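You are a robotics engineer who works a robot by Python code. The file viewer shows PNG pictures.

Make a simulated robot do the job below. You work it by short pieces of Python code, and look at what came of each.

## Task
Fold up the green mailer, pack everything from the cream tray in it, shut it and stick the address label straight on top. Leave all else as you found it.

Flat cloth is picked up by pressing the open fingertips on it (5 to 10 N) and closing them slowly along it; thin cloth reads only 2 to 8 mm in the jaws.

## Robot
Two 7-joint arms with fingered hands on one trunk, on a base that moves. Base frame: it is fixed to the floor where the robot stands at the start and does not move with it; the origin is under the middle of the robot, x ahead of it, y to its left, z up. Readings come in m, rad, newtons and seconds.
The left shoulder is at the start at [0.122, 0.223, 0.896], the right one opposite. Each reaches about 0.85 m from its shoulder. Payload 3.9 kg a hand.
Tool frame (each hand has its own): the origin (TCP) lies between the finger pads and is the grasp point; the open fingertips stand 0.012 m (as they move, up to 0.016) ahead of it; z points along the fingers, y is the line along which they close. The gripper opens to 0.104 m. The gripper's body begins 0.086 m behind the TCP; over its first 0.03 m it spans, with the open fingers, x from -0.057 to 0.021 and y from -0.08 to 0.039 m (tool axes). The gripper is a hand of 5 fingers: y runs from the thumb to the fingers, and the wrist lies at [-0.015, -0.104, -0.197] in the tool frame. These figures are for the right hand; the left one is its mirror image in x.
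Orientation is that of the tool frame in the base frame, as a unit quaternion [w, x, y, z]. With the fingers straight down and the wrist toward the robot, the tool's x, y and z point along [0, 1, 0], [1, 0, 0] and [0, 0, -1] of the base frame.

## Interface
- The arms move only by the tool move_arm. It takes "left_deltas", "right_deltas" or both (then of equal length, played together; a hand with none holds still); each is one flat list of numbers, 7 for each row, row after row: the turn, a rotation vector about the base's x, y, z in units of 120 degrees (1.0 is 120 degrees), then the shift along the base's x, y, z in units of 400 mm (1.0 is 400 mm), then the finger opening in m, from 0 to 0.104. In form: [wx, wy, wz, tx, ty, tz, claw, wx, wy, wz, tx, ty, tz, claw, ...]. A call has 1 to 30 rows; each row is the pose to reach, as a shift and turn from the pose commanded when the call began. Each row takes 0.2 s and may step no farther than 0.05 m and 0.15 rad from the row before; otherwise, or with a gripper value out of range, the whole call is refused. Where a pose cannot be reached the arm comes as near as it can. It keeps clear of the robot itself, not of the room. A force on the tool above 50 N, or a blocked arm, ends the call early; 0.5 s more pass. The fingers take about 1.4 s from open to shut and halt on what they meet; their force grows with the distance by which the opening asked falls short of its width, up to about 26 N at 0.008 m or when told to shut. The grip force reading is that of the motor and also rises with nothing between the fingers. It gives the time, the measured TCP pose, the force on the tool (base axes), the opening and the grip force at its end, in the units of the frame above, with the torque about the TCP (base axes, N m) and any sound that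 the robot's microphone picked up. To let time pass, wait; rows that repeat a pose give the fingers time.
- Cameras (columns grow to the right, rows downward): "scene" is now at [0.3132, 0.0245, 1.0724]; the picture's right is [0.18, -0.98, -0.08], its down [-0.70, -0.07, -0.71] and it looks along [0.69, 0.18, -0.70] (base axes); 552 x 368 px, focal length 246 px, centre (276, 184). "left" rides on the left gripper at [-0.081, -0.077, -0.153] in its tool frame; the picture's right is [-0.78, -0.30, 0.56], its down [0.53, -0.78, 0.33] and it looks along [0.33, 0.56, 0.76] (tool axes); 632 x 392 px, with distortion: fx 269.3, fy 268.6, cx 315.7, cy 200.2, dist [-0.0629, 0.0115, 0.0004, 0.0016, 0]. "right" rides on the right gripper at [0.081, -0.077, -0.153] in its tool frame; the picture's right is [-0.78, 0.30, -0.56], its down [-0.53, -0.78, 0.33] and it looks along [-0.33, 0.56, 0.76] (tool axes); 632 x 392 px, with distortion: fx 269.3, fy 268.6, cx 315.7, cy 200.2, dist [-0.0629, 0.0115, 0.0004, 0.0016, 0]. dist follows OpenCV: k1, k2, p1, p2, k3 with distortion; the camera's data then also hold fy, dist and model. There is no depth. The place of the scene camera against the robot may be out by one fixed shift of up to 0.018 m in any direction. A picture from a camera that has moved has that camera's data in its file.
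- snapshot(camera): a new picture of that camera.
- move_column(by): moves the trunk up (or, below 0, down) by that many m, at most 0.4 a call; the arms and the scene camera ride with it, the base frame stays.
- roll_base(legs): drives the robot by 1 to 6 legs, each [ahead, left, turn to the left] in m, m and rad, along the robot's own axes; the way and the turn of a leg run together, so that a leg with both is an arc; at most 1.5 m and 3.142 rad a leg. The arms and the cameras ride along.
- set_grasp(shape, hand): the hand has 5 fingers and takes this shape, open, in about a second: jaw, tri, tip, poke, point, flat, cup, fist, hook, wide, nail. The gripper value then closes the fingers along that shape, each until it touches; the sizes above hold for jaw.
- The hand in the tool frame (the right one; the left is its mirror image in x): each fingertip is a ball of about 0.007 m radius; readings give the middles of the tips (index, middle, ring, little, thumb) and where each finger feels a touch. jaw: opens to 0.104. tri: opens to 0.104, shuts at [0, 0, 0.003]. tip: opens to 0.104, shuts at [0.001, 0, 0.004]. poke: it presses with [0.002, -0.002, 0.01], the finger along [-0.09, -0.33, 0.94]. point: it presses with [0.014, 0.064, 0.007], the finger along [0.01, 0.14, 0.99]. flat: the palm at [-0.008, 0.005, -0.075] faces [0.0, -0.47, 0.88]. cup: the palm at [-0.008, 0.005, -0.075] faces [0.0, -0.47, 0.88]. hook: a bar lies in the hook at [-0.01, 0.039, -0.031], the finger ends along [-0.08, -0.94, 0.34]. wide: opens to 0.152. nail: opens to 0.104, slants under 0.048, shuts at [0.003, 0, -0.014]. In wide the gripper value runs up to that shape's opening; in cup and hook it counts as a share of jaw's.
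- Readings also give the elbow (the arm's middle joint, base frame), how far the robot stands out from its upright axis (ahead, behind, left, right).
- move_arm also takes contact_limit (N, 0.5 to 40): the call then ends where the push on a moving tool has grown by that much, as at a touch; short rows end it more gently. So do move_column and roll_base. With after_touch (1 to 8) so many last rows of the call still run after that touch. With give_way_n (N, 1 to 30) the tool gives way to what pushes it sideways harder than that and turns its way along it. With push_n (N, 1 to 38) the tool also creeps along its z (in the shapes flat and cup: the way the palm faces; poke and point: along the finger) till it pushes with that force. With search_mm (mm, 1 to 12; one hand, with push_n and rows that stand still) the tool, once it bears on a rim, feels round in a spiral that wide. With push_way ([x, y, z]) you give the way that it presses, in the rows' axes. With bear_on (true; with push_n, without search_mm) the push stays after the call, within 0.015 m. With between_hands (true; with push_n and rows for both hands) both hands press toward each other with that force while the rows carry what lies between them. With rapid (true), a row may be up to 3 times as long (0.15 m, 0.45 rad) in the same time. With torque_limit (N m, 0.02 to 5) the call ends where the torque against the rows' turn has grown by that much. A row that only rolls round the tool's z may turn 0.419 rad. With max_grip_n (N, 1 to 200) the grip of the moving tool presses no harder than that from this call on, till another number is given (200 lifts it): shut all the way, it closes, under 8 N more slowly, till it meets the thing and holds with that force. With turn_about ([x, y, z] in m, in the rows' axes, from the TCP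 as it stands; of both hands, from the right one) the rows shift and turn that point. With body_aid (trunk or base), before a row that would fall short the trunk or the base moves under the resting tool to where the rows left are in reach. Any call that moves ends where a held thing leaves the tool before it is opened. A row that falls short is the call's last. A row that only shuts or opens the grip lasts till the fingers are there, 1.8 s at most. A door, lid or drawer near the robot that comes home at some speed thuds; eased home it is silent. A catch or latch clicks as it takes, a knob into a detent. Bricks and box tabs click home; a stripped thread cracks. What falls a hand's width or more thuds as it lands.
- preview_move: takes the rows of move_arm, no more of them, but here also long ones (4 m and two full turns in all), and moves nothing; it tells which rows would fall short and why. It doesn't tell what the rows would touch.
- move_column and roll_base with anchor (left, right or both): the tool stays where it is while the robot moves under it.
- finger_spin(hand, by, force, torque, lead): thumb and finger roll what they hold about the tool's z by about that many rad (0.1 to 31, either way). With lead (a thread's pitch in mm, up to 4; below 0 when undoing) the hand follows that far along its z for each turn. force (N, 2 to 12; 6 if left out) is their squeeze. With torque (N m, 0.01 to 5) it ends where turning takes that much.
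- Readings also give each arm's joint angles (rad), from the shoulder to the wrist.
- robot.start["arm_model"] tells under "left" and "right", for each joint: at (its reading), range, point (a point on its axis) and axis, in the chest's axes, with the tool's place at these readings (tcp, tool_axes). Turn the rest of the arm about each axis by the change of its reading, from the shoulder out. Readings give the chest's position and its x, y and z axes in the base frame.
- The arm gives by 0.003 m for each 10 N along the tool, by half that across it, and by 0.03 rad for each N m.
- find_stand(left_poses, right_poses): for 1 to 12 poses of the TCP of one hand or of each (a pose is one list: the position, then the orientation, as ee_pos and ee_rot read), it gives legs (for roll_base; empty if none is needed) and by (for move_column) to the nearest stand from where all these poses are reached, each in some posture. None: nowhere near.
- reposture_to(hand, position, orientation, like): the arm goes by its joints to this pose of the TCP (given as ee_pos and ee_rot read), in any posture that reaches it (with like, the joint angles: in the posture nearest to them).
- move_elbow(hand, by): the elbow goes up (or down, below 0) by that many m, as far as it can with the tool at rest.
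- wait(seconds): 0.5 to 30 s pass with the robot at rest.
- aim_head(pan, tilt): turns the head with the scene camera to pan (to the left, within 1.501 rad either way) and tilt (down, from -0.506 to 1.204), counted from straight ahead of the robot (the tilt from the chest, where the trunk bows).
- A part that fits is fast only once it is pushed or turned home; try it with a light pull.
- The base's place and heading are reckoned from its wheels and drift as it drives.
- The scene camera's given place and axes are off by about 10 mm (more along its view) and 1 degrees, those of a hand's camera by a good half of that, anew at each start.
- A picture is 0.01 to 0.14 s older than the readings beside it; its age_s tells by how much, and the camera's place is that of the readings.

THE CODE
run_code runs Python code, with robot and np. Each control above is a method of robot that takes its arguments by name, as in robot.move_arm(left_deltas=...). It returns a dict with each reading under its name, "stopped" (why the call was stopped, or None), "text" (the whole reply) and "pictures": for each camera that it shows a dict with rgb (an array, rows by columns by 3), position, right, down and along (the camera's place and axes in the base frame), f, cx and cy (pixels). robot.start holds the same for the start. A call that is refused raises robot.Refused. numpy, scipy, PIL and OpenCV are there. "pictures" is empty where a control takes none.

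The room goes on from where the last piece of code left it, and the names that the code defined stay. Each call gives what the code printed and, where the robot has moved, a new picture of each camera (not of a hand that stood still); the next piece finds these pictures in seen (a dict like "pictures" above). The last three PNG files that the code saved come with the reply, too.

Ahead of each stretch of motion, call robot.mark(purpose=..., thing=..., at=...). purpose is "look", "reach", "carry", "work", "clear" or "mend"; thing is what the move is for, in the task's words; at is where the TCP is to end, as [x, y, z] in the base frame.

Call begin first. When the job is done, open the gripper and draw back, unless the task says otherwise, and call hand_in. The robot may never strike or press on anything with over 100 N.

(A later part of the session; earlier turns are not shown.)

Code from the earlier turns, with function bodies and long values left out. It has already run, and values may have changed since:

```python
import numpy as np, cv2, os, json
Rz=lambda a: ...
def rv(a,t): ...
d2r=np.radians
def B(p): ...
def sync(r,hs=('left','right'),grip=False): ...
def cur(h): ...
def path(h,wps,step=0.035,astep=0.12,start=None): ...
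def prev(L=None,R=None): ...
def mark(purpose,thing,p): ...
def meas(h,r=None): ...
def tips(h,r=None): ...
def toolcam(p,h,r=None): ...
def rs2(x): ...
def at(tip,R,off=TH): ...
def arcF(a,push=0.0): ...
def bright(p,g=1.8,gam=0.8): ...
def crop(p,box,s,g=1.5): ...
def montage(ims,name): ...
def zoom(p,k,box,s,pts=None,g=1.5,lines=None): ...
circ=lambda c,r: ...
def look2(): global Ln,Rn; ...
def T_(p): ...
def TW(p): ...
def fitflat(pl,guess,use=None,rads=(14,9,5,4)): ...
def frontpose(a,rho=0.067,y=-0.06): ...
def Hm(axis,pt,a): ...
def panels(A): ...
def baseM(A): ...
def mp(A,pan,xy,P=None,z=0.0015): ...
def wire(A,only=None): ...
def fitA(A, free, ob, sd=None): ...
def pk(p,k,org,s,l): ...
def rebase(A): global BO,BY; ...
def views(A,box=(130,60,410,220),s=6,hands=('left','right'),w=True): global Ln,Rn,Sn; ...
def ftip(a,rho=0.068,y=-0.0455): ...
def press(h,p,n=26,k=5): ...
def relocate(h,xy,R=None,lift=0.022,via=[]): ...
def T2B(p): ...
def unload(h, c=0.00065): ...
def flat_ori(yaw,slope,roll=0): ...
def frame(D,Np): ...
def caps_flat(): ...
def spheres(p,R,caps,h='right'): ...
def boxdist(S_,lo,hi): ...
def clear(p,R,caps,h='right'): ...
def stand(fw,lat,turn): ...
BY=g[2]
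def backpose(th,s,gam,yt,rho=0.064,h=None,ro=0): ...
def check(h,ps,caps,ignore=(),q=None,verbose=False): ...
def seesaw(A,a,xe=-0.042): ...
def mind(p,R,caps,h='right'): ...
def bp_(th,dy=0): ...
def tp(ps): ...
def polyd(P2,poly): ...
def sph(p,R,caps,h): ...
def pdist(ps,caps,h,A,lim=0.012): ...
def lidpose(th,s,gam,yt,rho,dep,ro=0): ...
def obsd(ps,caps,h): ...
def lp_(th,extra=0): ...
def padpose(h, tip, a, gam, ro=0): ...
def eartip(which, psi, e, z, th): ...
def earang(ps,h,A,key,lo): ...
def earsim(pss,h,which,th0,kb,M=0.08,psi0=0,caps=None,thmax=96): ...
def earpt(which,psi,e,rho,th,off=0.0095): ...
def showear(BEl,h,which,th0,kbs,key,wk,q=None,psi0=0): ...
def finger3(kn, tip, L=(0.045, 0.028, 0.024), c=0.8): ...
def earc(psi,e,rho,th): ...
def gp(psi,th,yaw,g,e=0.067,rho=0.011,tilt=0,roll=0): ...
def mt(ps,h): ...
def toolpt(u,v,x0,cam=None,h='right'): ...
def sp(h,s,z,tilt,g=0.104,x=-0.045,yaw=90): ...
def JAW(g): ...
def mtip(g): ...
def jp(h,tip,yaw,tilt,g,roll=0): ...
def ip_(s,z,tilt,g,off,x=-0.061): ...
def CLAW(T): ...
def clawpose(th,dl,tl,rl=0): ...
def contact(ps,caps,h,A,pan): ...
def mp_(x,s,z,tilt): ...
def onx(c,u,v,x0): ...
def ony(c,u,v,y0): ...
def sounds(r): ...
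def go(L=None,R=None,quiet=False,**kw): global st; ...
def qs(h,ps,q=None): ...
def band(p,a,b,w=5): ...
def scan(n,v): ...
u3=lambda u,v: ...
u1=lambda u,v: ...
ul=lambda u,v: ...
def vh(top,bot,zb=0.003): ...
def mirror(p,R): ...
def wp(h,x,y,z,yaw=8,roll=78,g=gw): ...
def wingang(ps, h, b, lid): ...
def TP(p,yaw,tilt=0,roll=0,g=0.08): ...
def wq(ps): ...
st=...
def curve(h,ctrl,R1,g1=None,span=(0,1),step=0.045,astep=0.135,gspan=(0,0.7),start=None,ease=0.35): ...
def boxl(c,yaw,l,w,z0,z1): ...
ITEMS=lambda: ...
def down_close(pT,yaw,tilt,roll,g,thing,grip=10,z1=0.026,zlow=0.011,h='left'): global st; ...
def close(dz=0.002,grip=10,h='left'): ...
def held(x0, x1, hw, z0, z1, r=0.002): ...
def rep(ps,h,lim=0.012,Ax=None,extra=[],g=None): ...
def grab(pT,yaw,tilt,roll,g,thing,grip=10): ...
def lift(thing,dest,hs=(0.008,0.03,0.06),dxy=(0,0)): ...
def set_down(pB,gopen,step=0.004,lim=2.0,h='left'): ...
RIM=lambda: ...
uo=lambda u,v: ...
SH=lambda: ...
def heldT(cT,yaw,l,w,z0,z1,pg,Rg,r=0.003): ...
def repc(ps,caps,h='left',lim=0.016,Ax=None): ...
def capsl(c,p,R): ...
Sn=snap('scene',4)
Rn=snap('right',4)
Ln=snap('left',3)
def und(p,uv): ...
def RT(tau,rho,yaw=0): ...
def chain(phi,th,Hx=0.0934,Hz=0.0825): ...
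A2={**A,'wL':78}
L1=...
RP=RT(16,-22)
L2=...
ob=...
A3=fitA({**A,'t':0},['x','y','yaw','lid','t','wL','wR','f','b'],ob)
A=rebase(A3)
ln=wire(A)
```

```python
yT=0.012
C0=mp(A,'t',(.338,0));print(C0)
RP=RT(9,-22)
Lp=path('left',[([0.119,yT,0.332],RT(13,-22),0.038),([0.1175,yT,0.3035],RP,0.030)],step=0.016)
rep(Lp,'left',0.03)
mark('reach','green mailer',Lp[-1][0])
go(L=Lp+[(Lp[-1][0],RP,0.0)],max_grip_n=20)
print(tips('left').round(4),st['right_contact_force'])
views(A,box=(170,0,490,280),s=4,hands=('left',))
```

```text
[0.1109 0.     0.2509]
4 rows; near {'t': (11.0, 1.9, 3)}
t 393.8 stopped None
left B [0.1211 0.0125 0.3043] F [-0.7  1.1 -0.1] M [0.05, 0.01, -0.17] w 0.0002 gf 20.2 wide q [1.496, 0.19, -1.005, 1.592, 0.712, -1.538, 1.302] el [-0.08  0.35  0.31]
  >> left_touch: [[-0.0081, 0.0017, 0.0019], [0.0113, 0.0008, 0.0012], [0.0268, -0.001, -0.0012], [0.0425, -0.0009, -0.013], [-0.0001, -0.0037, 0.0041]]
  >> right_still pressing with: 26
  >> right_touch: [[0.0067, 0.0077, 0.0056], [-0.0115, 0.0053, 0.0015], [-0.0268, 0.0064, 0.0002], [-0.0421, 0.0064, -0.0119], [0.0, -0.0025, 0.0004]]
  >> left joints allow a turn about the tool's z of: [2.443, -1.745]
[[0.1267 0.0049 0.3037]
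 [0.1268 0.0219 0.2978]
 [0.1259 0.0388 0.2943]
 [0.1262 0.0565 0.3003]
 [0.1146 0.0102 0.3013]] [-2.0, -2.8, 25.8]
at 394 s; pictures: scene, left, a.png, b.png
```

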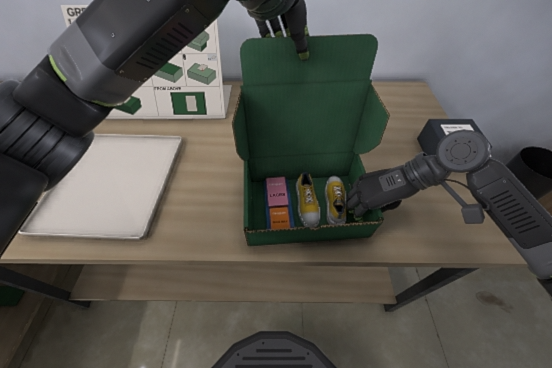

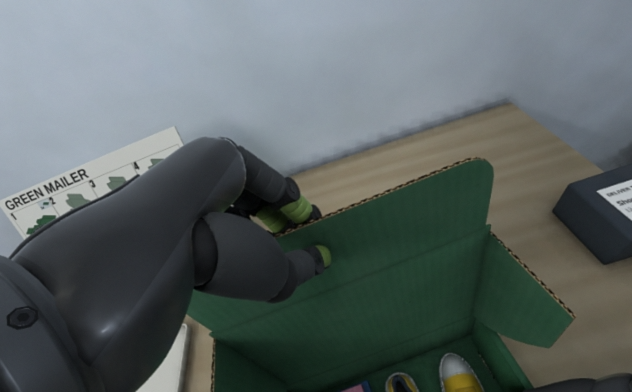

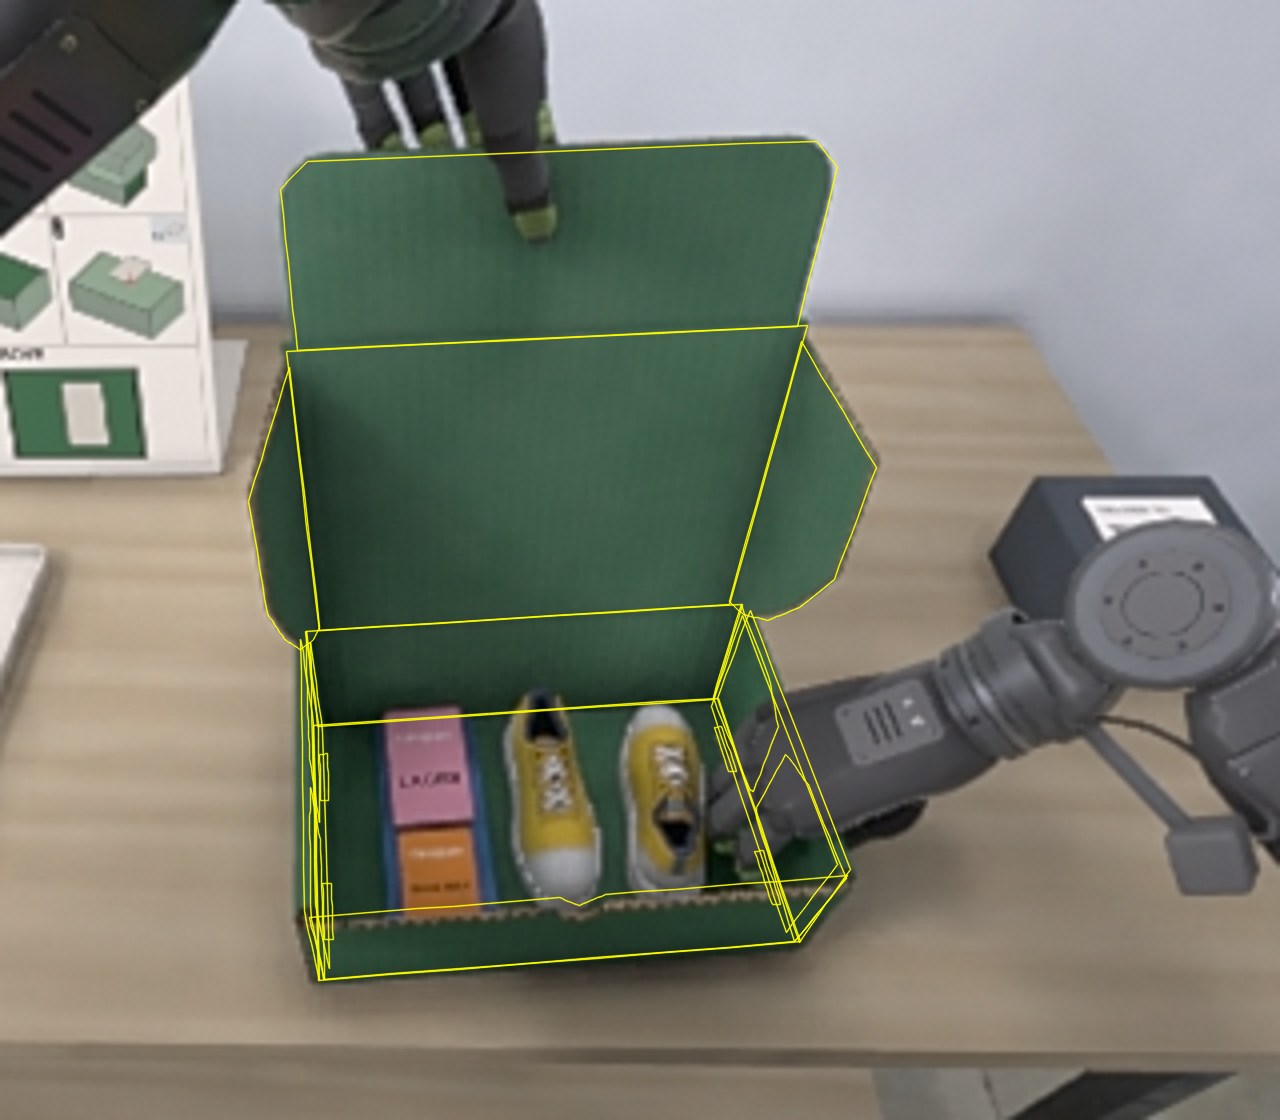

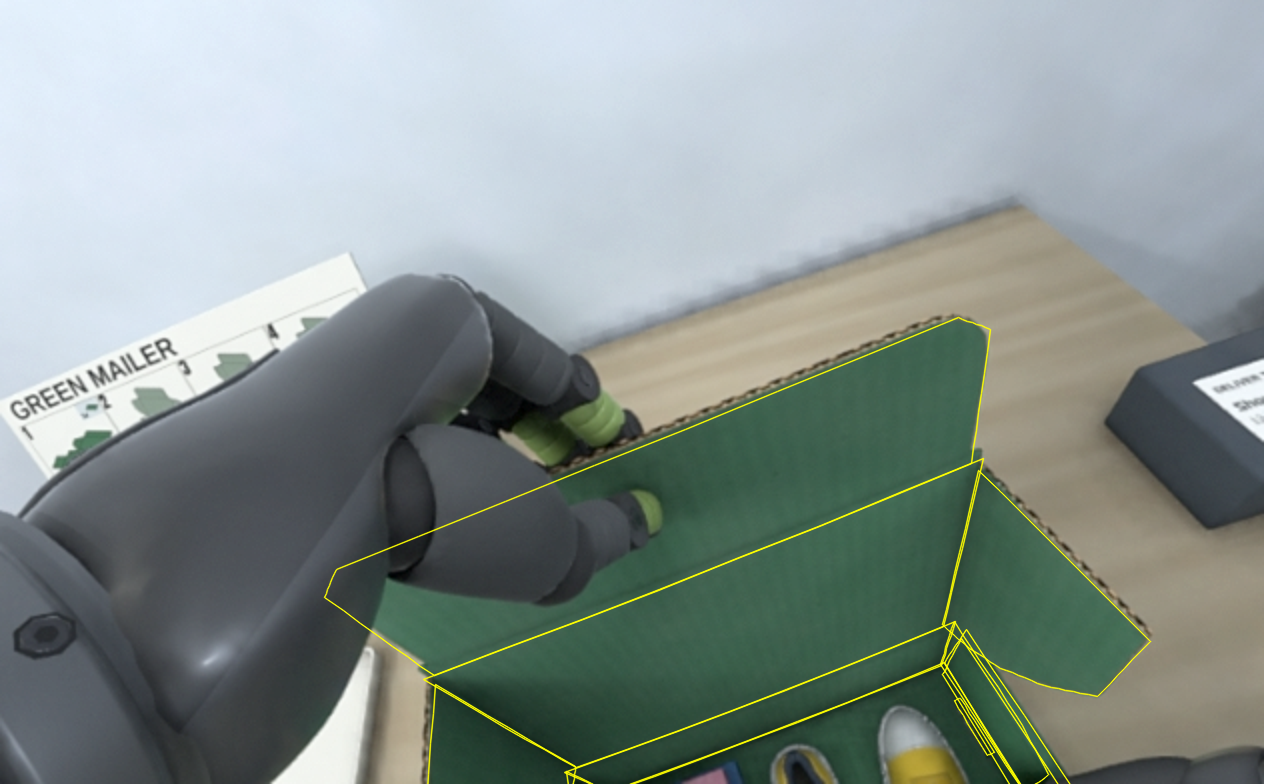

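```python
sync(st,['left']);p0,R0,g=cur('left')
Cc=np.array([0.1115,p0[1],0.251]);s0=np.linalg.norm(p0-Cc);ps0=np.degrees(np.arctan2(-(p0-Cc)[0],(p0-Cc)[2]));print(s0,ps0)
def tk(dt,lag=4,Cx=0.0):
    psi=ps0+dt-lag*min(1,dt/20)
    return (Cc+[Cx,0,0]+s0*np.array([-np.sin(d2r(psi)),0,np.cos(d2r(psi))]),rv([0,1,0],-d2r(dt))@R0,0.0)
Lp=[tk(d) for d in np.arange(5,46,5.)]
mark('work','green mailer',Lp[-1][0])
go(L=Lp)
print(tips('left').round(4),st['right_contact_force'])
views({**A,'t':36},box=(170,0,490,280),s=4)
```

```text
0.05414230641279577 -10.212211761449524
!! off left 0.0048 0.019
t 396.1 stopped None
left B [0.0826 0.0136 0.302 ] F [-2.   0.8 -0.3] M [0.05, 0.51, -0.34] w 0.0001 gf 20.0 wide q [1.34, 0.332, -1.358, 2.047, -0.216, -1.417, 1.567] el [-0.09  0.4   0.26]
  >> left_touch: [[-0.0058, 0.012, -0.0167], [0.0104, -0.0003, 0.0008], [0.0251, -0.0025, -0.0019], [0.0471, 0.0111, -0.0397], [0.0001, -0.0038, 0.005]]
  >> right_still pressing with: 26
  >> right_touch: [[0.0069, 0.0081, 0.0061], [-0.0111, 0.0061, 0.0016], [-0.0276, 0.0057, 0.0002], [-0.0421, 0.0058, -0.0125], [-0.0002, -0.0035, 0.0014]]
  >> left joints allow a turn about the tool's z of: [3.665, -1.222]
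[[0.0889 0.0093 0.306 ]
 [0.0914 0.0226 0.3012]
 [0.0927 0.039  0.2977]
 [0.0898 0.0575 0.3027]
 [0.0789 0.0116 0.2935]] [-0.9, -1.5, 25.1]
at 396 s; pictures: scene, left, a.png, b.png, c.png
```

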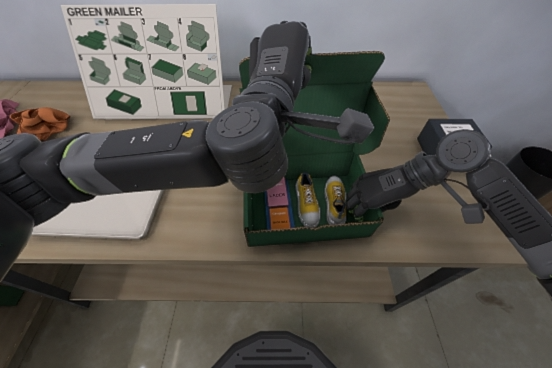

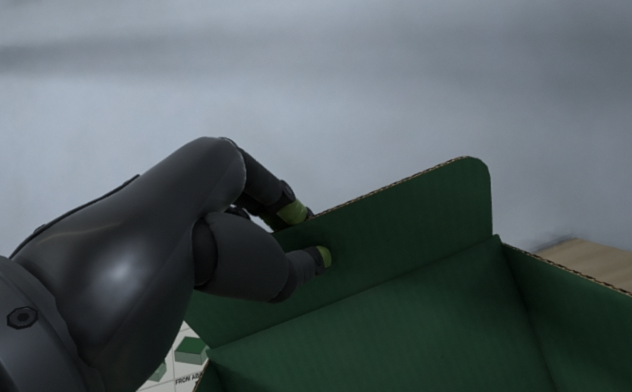

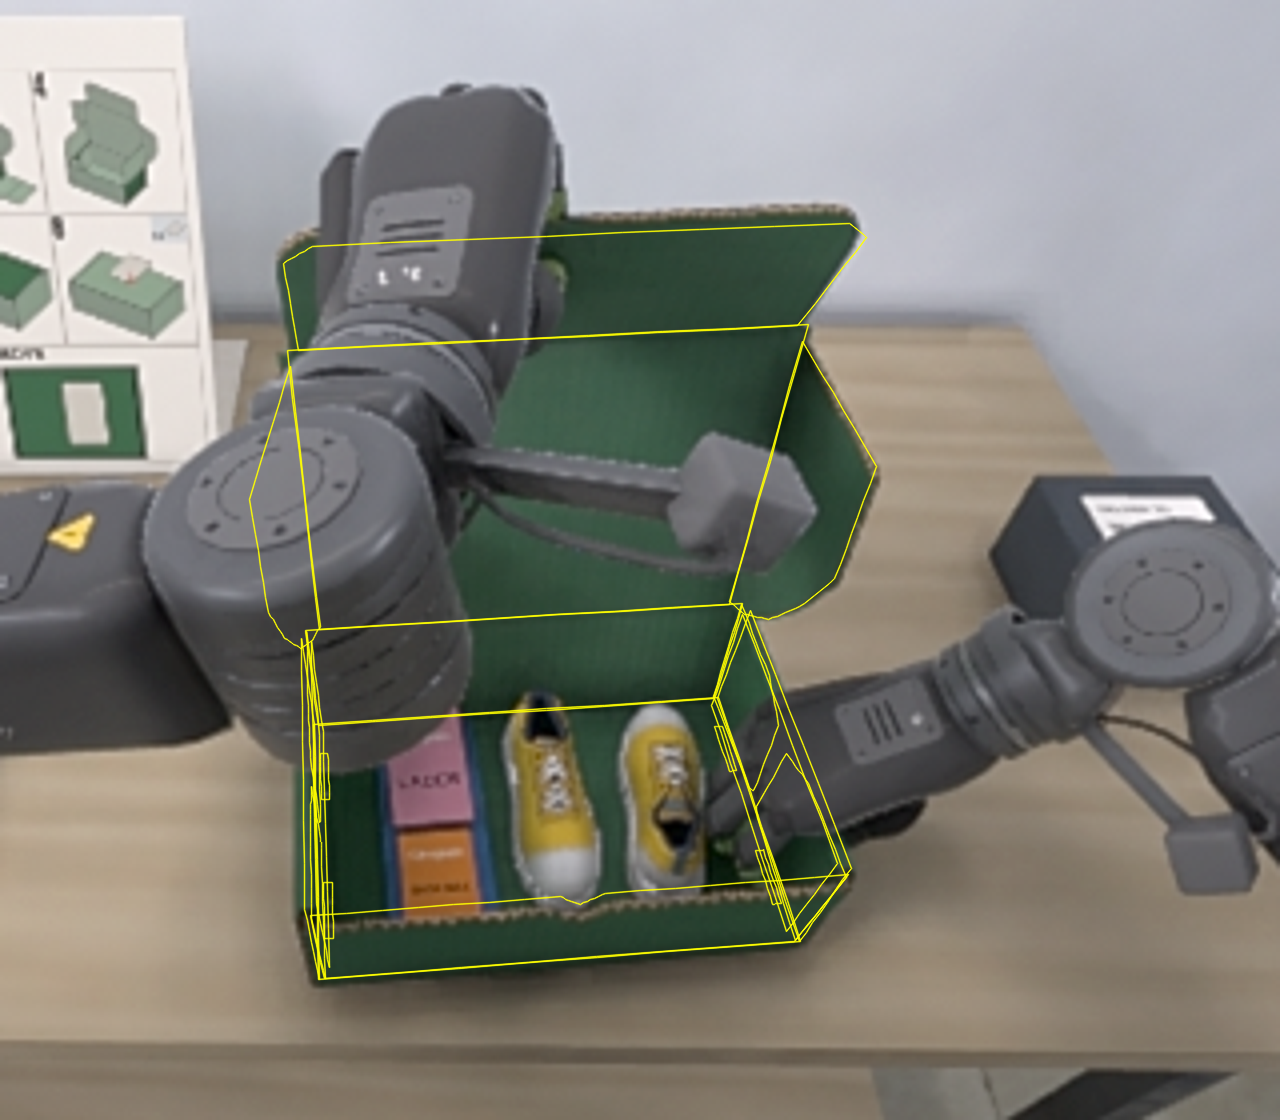

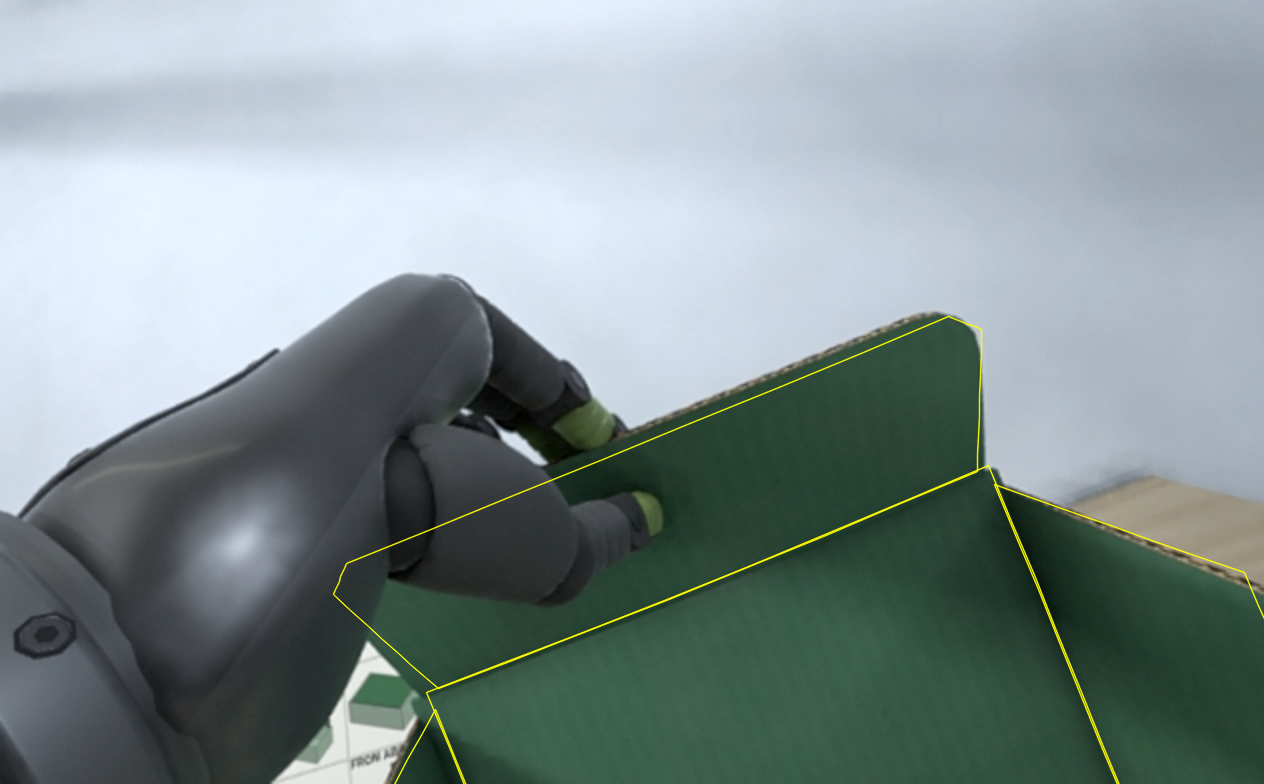

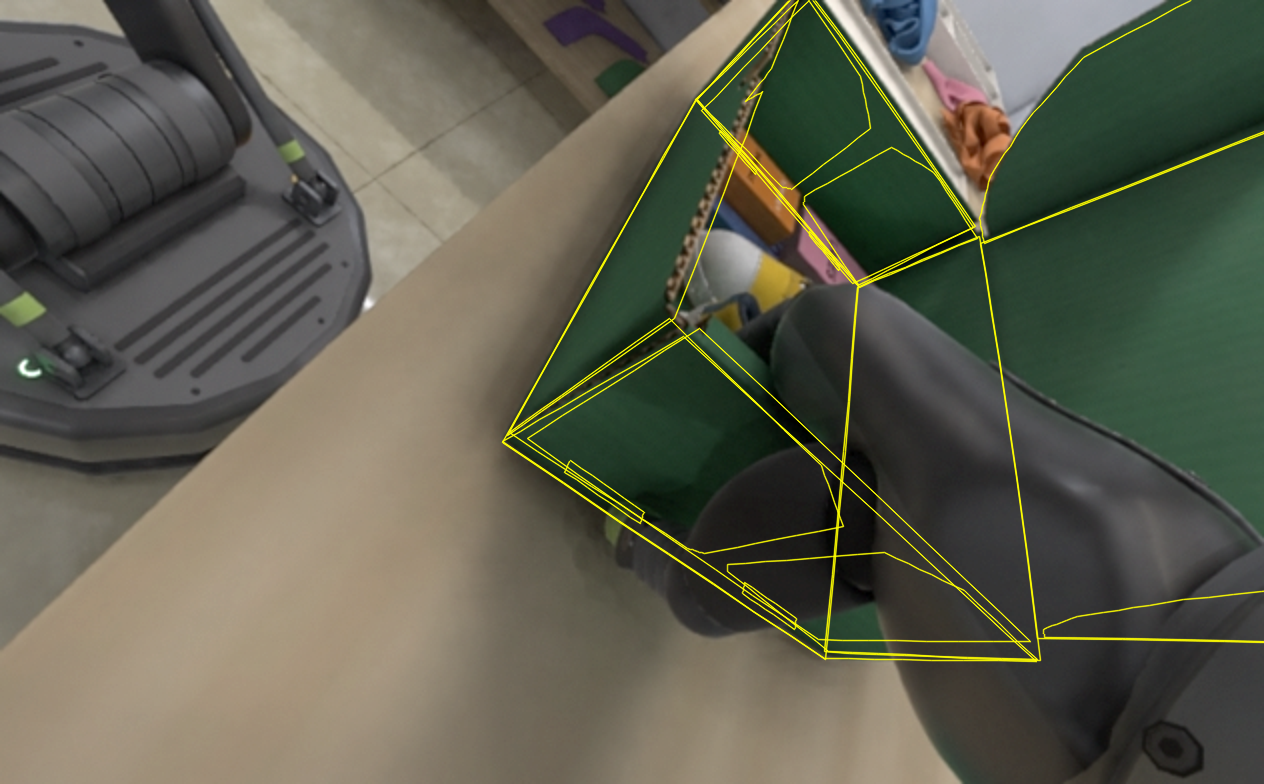

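```python
Lp=[tk(d,lag=5) for d in np.arange(51,82,6.)]
rep(Lp,'left',0.03,Ax={**A,'t':70})
mark('work','green mailer',Lp[-1][0])
go(L=Lp)
print(tips('left').round(4),st['right_contact_force'])
def MB(h): return (np.array(st[h+'_moment'])@Rz(BY)).round(3),(np.array(st[h+'_contact_force'])@Rz(BY)).round(2)
print(MB('left'))
views({**A,'t':70},box=(170,0,490,280),s=4)
```

```text
6 rows; near {'t': (-8.6, 13.9, 1)}
!! off left 0.0043 0.012
t 397.7 stopped None
left B [0.0593 0.0119 0.2765] F [-2.5 -1.9  0. ] M [0.26, 0.46, -0.04] w 0.0012 gf 20.0 wide q [1.21, 0.34, -1.682, 1.873, -1.147, -1.398, 1.836] el [-0.11  0.4   0.22]
  >> left_touch: [[-0.0021, 0.0032, 0.0005], [0.0097, 0.0011, 0.0006], [0.0275, -0.0018, -0.0014], [0.048, 0.0109, -0.0397], [0.0016, -0.0026, 0.0035]]
  >> right_still pressing with: 26
  >> right_touch: [[0.007, 0.0075, 0.0059], [-0.0106, 0.0061, 0.0022], [-0.027, 0.0061, 0.0], [-0.042, 0.0061, -0.012], [-0.0003, -0.0031, 0.0007]]
  >> left joints allow a turn about the tool's z of: [2.967, -2.094]
[[0.0614 0.0101 0.2821]
 [0.0677 0.0213 0.2805]
 [0.0702 0.0378 0.2785]
 [0.0645 0.0571 0.2819]
 [0.0617 0.0108 0.2691]] [-0.3, -0.9, 25.4]
(array([ 0.439,  0.294, -0.04 ]), array([-2.51, -1.87,  0.  ]))
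at 398 s; pictures: scene, left, a.png, b.png, c.png
```

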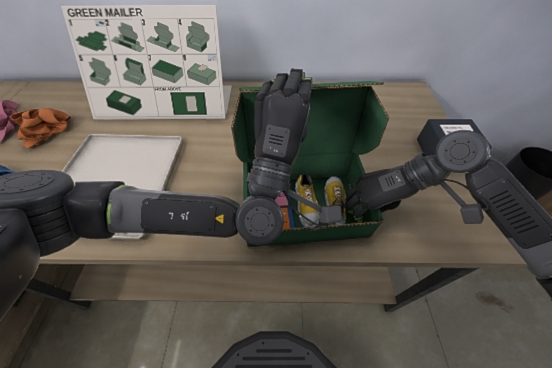

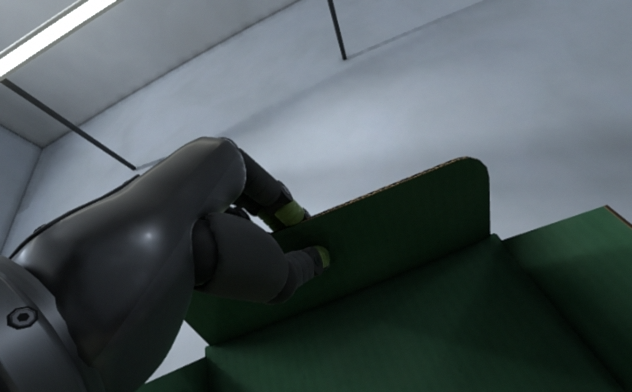

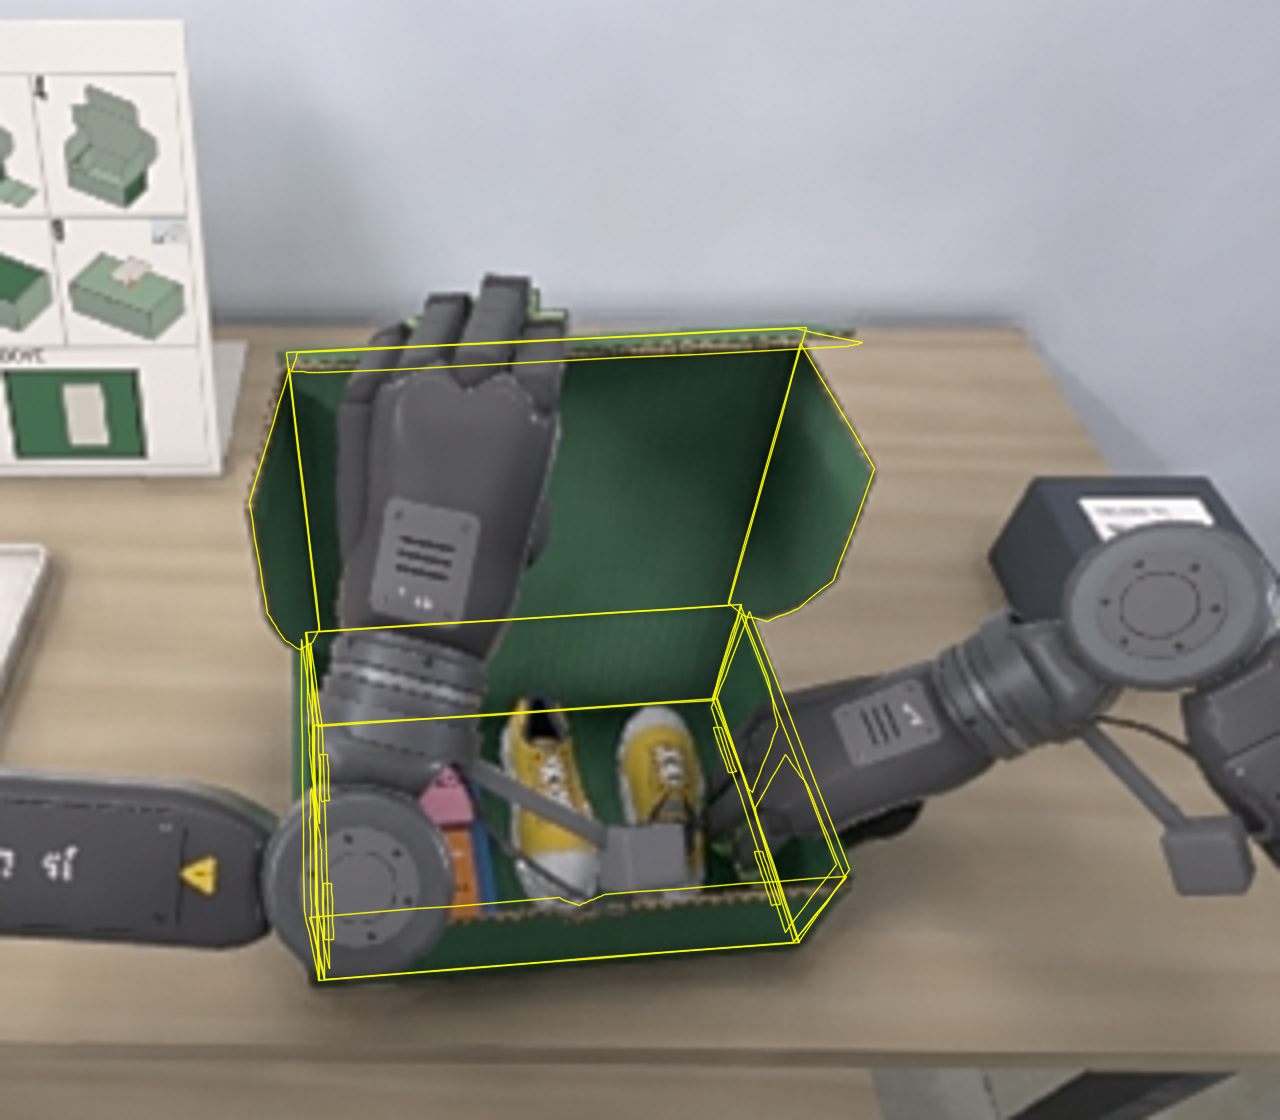

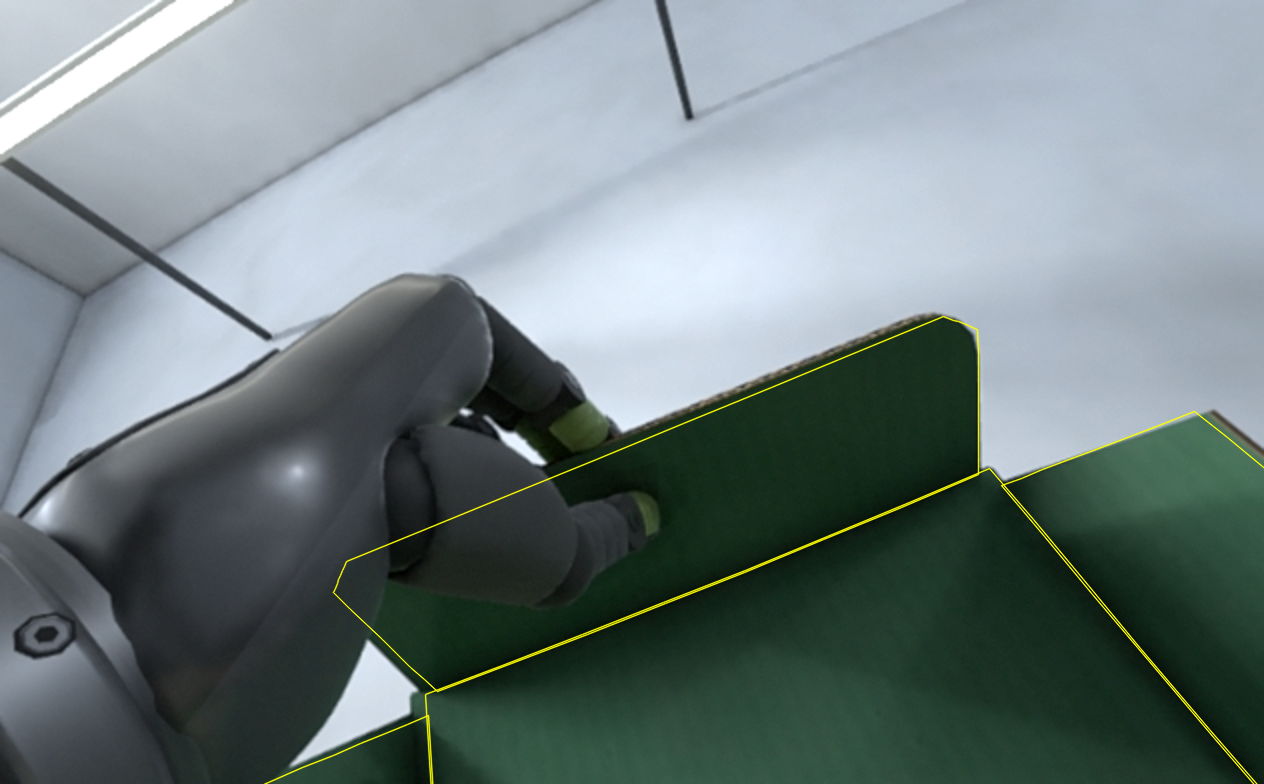

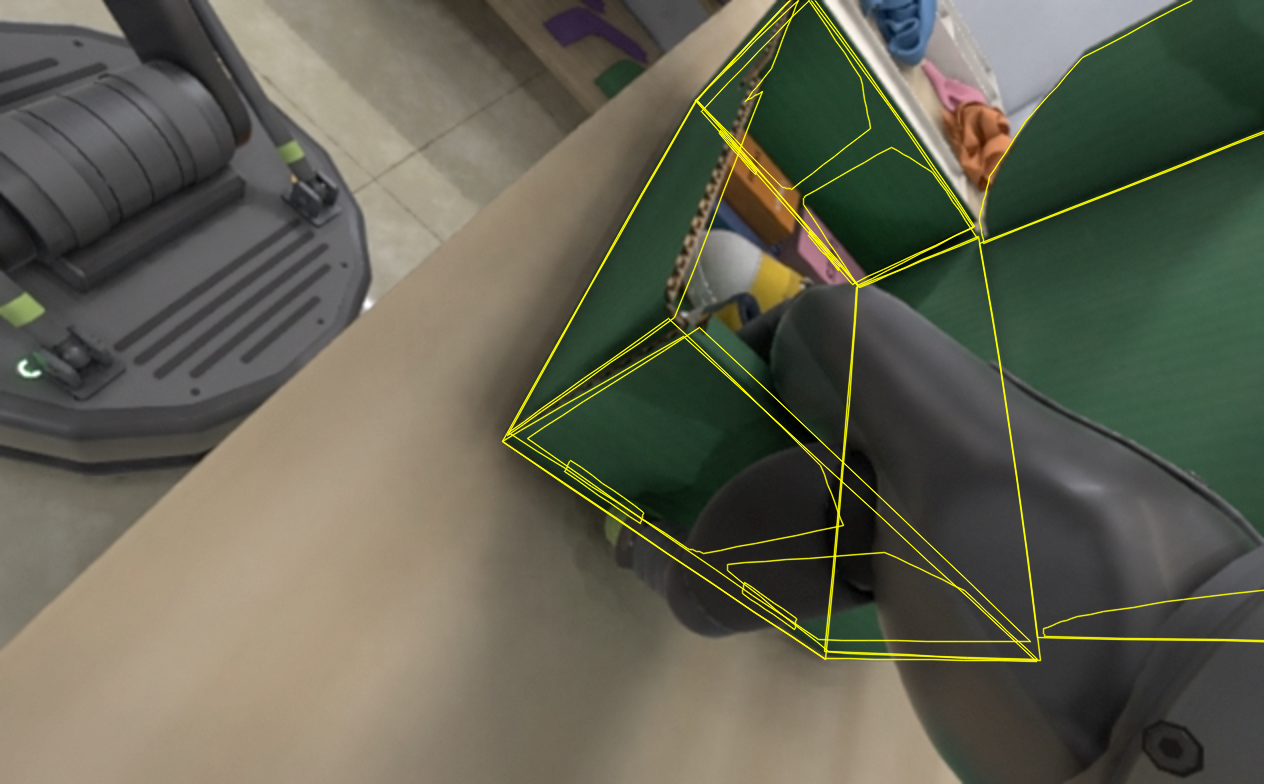

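```python
HX,HZ=0.0936,0.0827
def ltip(g,i=2): return np.array(JAW(g)[3*i+2][1])*[-1,1,1]
def LP(phi,th,tau,g=0.06,y=0.038,rho=-22,yaw=0,s=None,off=0.006,dx=0):
    C,t,n=chain(phi,th,HX+dx,HZ)
    rel=(90-tau)+(th-phi+29)        # turn of the finger against the flap since the pinch
    if s is None: s=0.0495-0.006*d2r(rel)
    R=RT(tau,rho,yaw);tip=C+s*t+off*n+[0,y,0]
    return tip-R@ltip(g),R,g
def Aof(phi,th): return {**A,'lid':180-phi-A['b'],'t':th}
print(LP(96,67,90,0.0,off=0.004),meas('left'),st['left_fingertips'])
seq=[(95,78,88,0),(94,88,85,0),(93,92,75,.03),(92,95,66,.06),(80,96,62,.06),(70,97,58,.06),(60,98,54,.06),(50,99,50,.06),(40,100,46,.06),(30,100,43,.06),(24,100,41,.06),(17,94,40,.06)]
ps=[LP(*s_) for s_ in seq]
for s_,p_ in zip(seq,ps):
    print(s_,p_[0].round(3),'wrist',(p_[0]+p_[1]@[0.015,-0.104,-0.197]).round(2),pdist(p_,JAW(p_[2]),'left',Aof(s_[0],s_[1]),0.025),obsd(p_,JAW(p_[2]),'left'))
qs('left',ps);prev(L=ps)
print(B(st['chest position']))
```

```text
(array([0.0596, 0.0125, 0.2703]), array([[ 0.3746,  0.    ,  0.9272],
       [ 0.9272,  0.    , -0.3746],
       [-0.    ,  1.    , -0.    ]]), 0.0) (array([0.0593, 0.0119, 0.2765]), array([[ 0.3772,  0.0048,  0.9261],
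       [ 0.9261, -0.0088, -0.3771],
       [ 0.0063,  0.9999, -0.0078]])) [[-0.0009, 0.0056, 0.0026], [0.0119, 0.004, 0.0042], [0.0281, 0.0018, 0.0003], [0.0438, 0.005, -0.0123], [-0.0002, -0.0074, 0.0027]]
(95, 78, 88, 0) [0.054 0.013 0.263] wrist [-0.13  0.1   0.17] {'t': (-5.4, 2.9, '-')} {}
(94, 88, 85, 0) [0.049 0.013 0.255] wrist [-0.14  0.1   0.17] {'t': (-3.2, 2.9, '-')} {}
(93, 92, 75, 0.03) [0.042 0.013 0.239] wrist [-0.16  0.1   0.18] {'t': (-2.4, 5.9, '-')} {}
(92, 95, 66, 0.06) [0.031 0.013 0.225] wrist [-0.17  0.1   0.2 ] {'t': (-2.0, 8.9, '-')} {}
(80, 96, 62, 0.06) [-0.005  0.013  0.215] wrist [-0.21  0.1   0.21] {'t': (-1.9, 8.9, '-')} {}
(70, 97, 58, 0.06) [-0.032  0.013  0.202] wrist [-0.24  0.1   0.21] {'t': (-1.8, 8.9, '-')} {}
(60, 98, 54, 0.06) [-0.056  0.013  0.185] wrist [-0.26  0.1   0.21] {'t': (-1.7, 8.9, '-')} {}
(50, 99, 50, 0.06) [-0.076  0.013  0.166] wrist [-0.28  0.1   0.2 ] {'t': (-1.6, 8.9, '-')} {}
(40, 100, 46, 0.06) [-0.093  0.013  0.143] wrist [-0.29  0.1   0.19] {'t': (-1.6, 8.9, '-')} {}
(30, 100, 43, 0.06) [-0.105  0.013  0.119] wrist [-0.3   0.1   0.18] {'lid': (21.0, 7.7, '+'), 't': (-1.6, 8.9, '-')} {}
(24, 100, 41, 0.06) [-0.11   0.013  0.103] wrist [-0.3   0.1   0.17] {'lid': (17.4, 7.7, '+'), 't': (-1.5, 8.9, '-')} {}
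(17, 94, 40, 0.06) [-0.117  0.013  0.085] wrist [-0.31  0.1   0.15] {'f': (12.5, 8.9, '+'), 'lid': (16.5, 7.7, '+'), 't': (-1.5, 8.9, '-')} {}
0 [0.054 0.013 0.263] [ 0.96  0.33 -1.44  1.87 -1.27 -1.2   1.76] 0.0 0.0 [-0.15  0.4   0.15]
1 [0.049 0.013 0.255] [ 0.82  0.31 -1.31  1.9  -1.29 -1.09  1.68] 0.0 0.0 [-0.18  0.4   0.12]
2 [0.042 0.013 0.239] [ 0.7   0.27 -1.19  1.99 -1.11 -1.04  1.5 ] 0.0 0.0 [-0.2   0.39  0.1 ]
3 [0.031 0.013 0.225] [ 0.62  0.22 -1.11  2.06 -0.94 -1.06  1.33] 0.0 0.0 [-0.22  0.37  0.08]
4 [-0.005  0.013  0.215] [ 0.51  0.18 -1.1   2.15 -0.93 -1.11  1.22] 0.0 0.0 [-0.25  0.36  0.06]
5 [-0.032  0.013  0.202] [ 0.41  0.14 -1.1   2.21 -0.94 -1.14  1.14] 0.0 0.0 [-0.28  0.35  0.05]
6 [-0.056  0.013  0.185] [ 0.31  0.11 -1.11  2.25 -0.95 -1.15  1.09] 0.0 0.0 [-0.31  0.35  0.03]
7 [-0.076  0.013  0.166] [ 0.22  0.09 -1.11  2.27 -0.97 -1.16  1.06] 0.0 0.0 [-0.34  0.34  0.03]
8 [-0.093  0.013  0.143] [ 0.14  0.08 -1.11  2.27 -0.98 -1.15  1.06] 0.0 0.0 [-0.37  0.34  0.02]
9 [-0.105  0.013  0.119] [ 0.07  0.09 -1.11  2.25 -1.   -1.13  1.08] 0.0 0.0 [-0.39  0.34  0.02]
10 [-0.11   0.013  0.103] [ 0.04  0.09 -1.1   2.24 -0.99 -1.12  1.1 ] 0.0 0.0 [-0.4   0.35  0.02]
11 [-0.117  0.013  0.085] [-0.    0.11 -1.11  2.21 -1.03 -1.09  1.15] 0.0 0.0 [-0.42  0.35  0.02]
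preview 12 every row is in reach
left fingertips at the last pose, as now bent (base frame): [[0.403, 0.151, 0.87], [0.4, 0.161, 0.866], [0.392, 0.176, 0.861], [0.382, 0.193, 0.867], [0.393, 0.147, 0.862]]
[-0.4571  0.1134  0.3526]
at 398 s; pictures: scene
```

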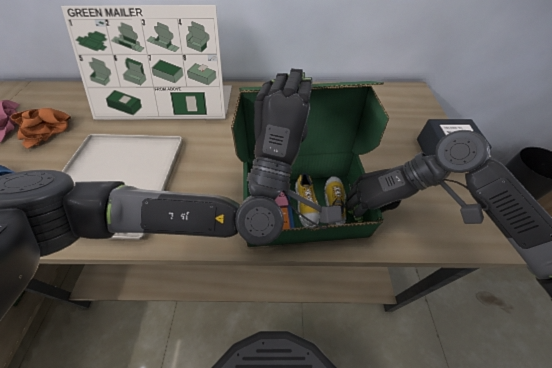

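```python
sync(st,['left'])
def PP(phi,th,tau,s=0.055,y=0.012):
    C,t,n=chain(phi,th,HX,HZ);R=RT(tau,-22)
    return C+s*t+[0,y,0]-R@np.array([0,-0.001,0.0035]),R,0.0
print(PP(96,67,90)[0],cur('left')[0])
Lp=[PP(95.5,74,89),PP(95,81,87),PP(94.5,88,85)]
mark('work','green mailer',LP(92,95,68)[0])
Lp+=[LP(94,90,82,0.012,off=0.0065),LP(93.5,92,78,0.024,off=0.0065),LP(93,93,74,0.036,off=0.0065),LP(92.5,94,71,0.048,off=0.0065),LP(92,95,68,0.06,off=0.0065)]
print(np.array([p[0] for p in Lp]).round(4))
go(L=Lp)
print(tips('left').round(4),st['right_contact_force'],MB('left'))
views(Aof(92,95),box=(170,0,490,280),s=4)
```

```text
[0.0599 0.0133 0.2784] [0.0593 0.0119 0.2765]
[[0.0554 0.0133 0.2721]
 [0.0518 0.0133 0.2655]
 [0.0491 0.0133 0.2587]
 [0.0478 0.0125 0.2486]
 [0.0445 0.0125 0.2416]
 [0.0406 0.0125 0.2358]
 [0.0363 0.0125 0.23  ]
 [0.0316 0.0125 0.2244]]
t 399.8 stopped None
left B [0.0336 0.0134 0.225 ] F [-0.   0.4  2.5] M [0.08, -0.05, -0.02] w 0.0522 gf 0.0 wide q [1.121, 0.326, -1.614, 2.04, -0.831, -1.478, 1.709] el [-0.12  0.4   0.19]
  >> left_touch: [[-0.0057, 0.0312, 0.0063], -, -, [0.0426, 0.0336, -0.0113], -]
  >> right_still pressing with: 26
  >> right_touch: [[0.0071, 0.0079, 0.007], [-0.0108, 0.006, 0.0022], [-0.0262, 0.0055, -0.0001], [-0.0422, 0.0055, -0.0116], [-0.0003, -0.0029, 0.0006]]
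  >> left joints allow a turn about the tool's z of: [2.793, -1.571]
[[0.0489 0.0076 0.2583]
 [0.0527 0.0226 0.259 ]
 [0.054  0.0388 0.2587]
 [0.0504 0.0574 0.2577]
 [0.0239 0.0118 0.1919]] [-0.2, -0.7, 25.3] (array([ 0.049, -0.081, -0.02 ]), array([-0.04,  0.36,  2.5 ]))
at 400 s; pictures: scene, left, a.png, b.png, c.png
```

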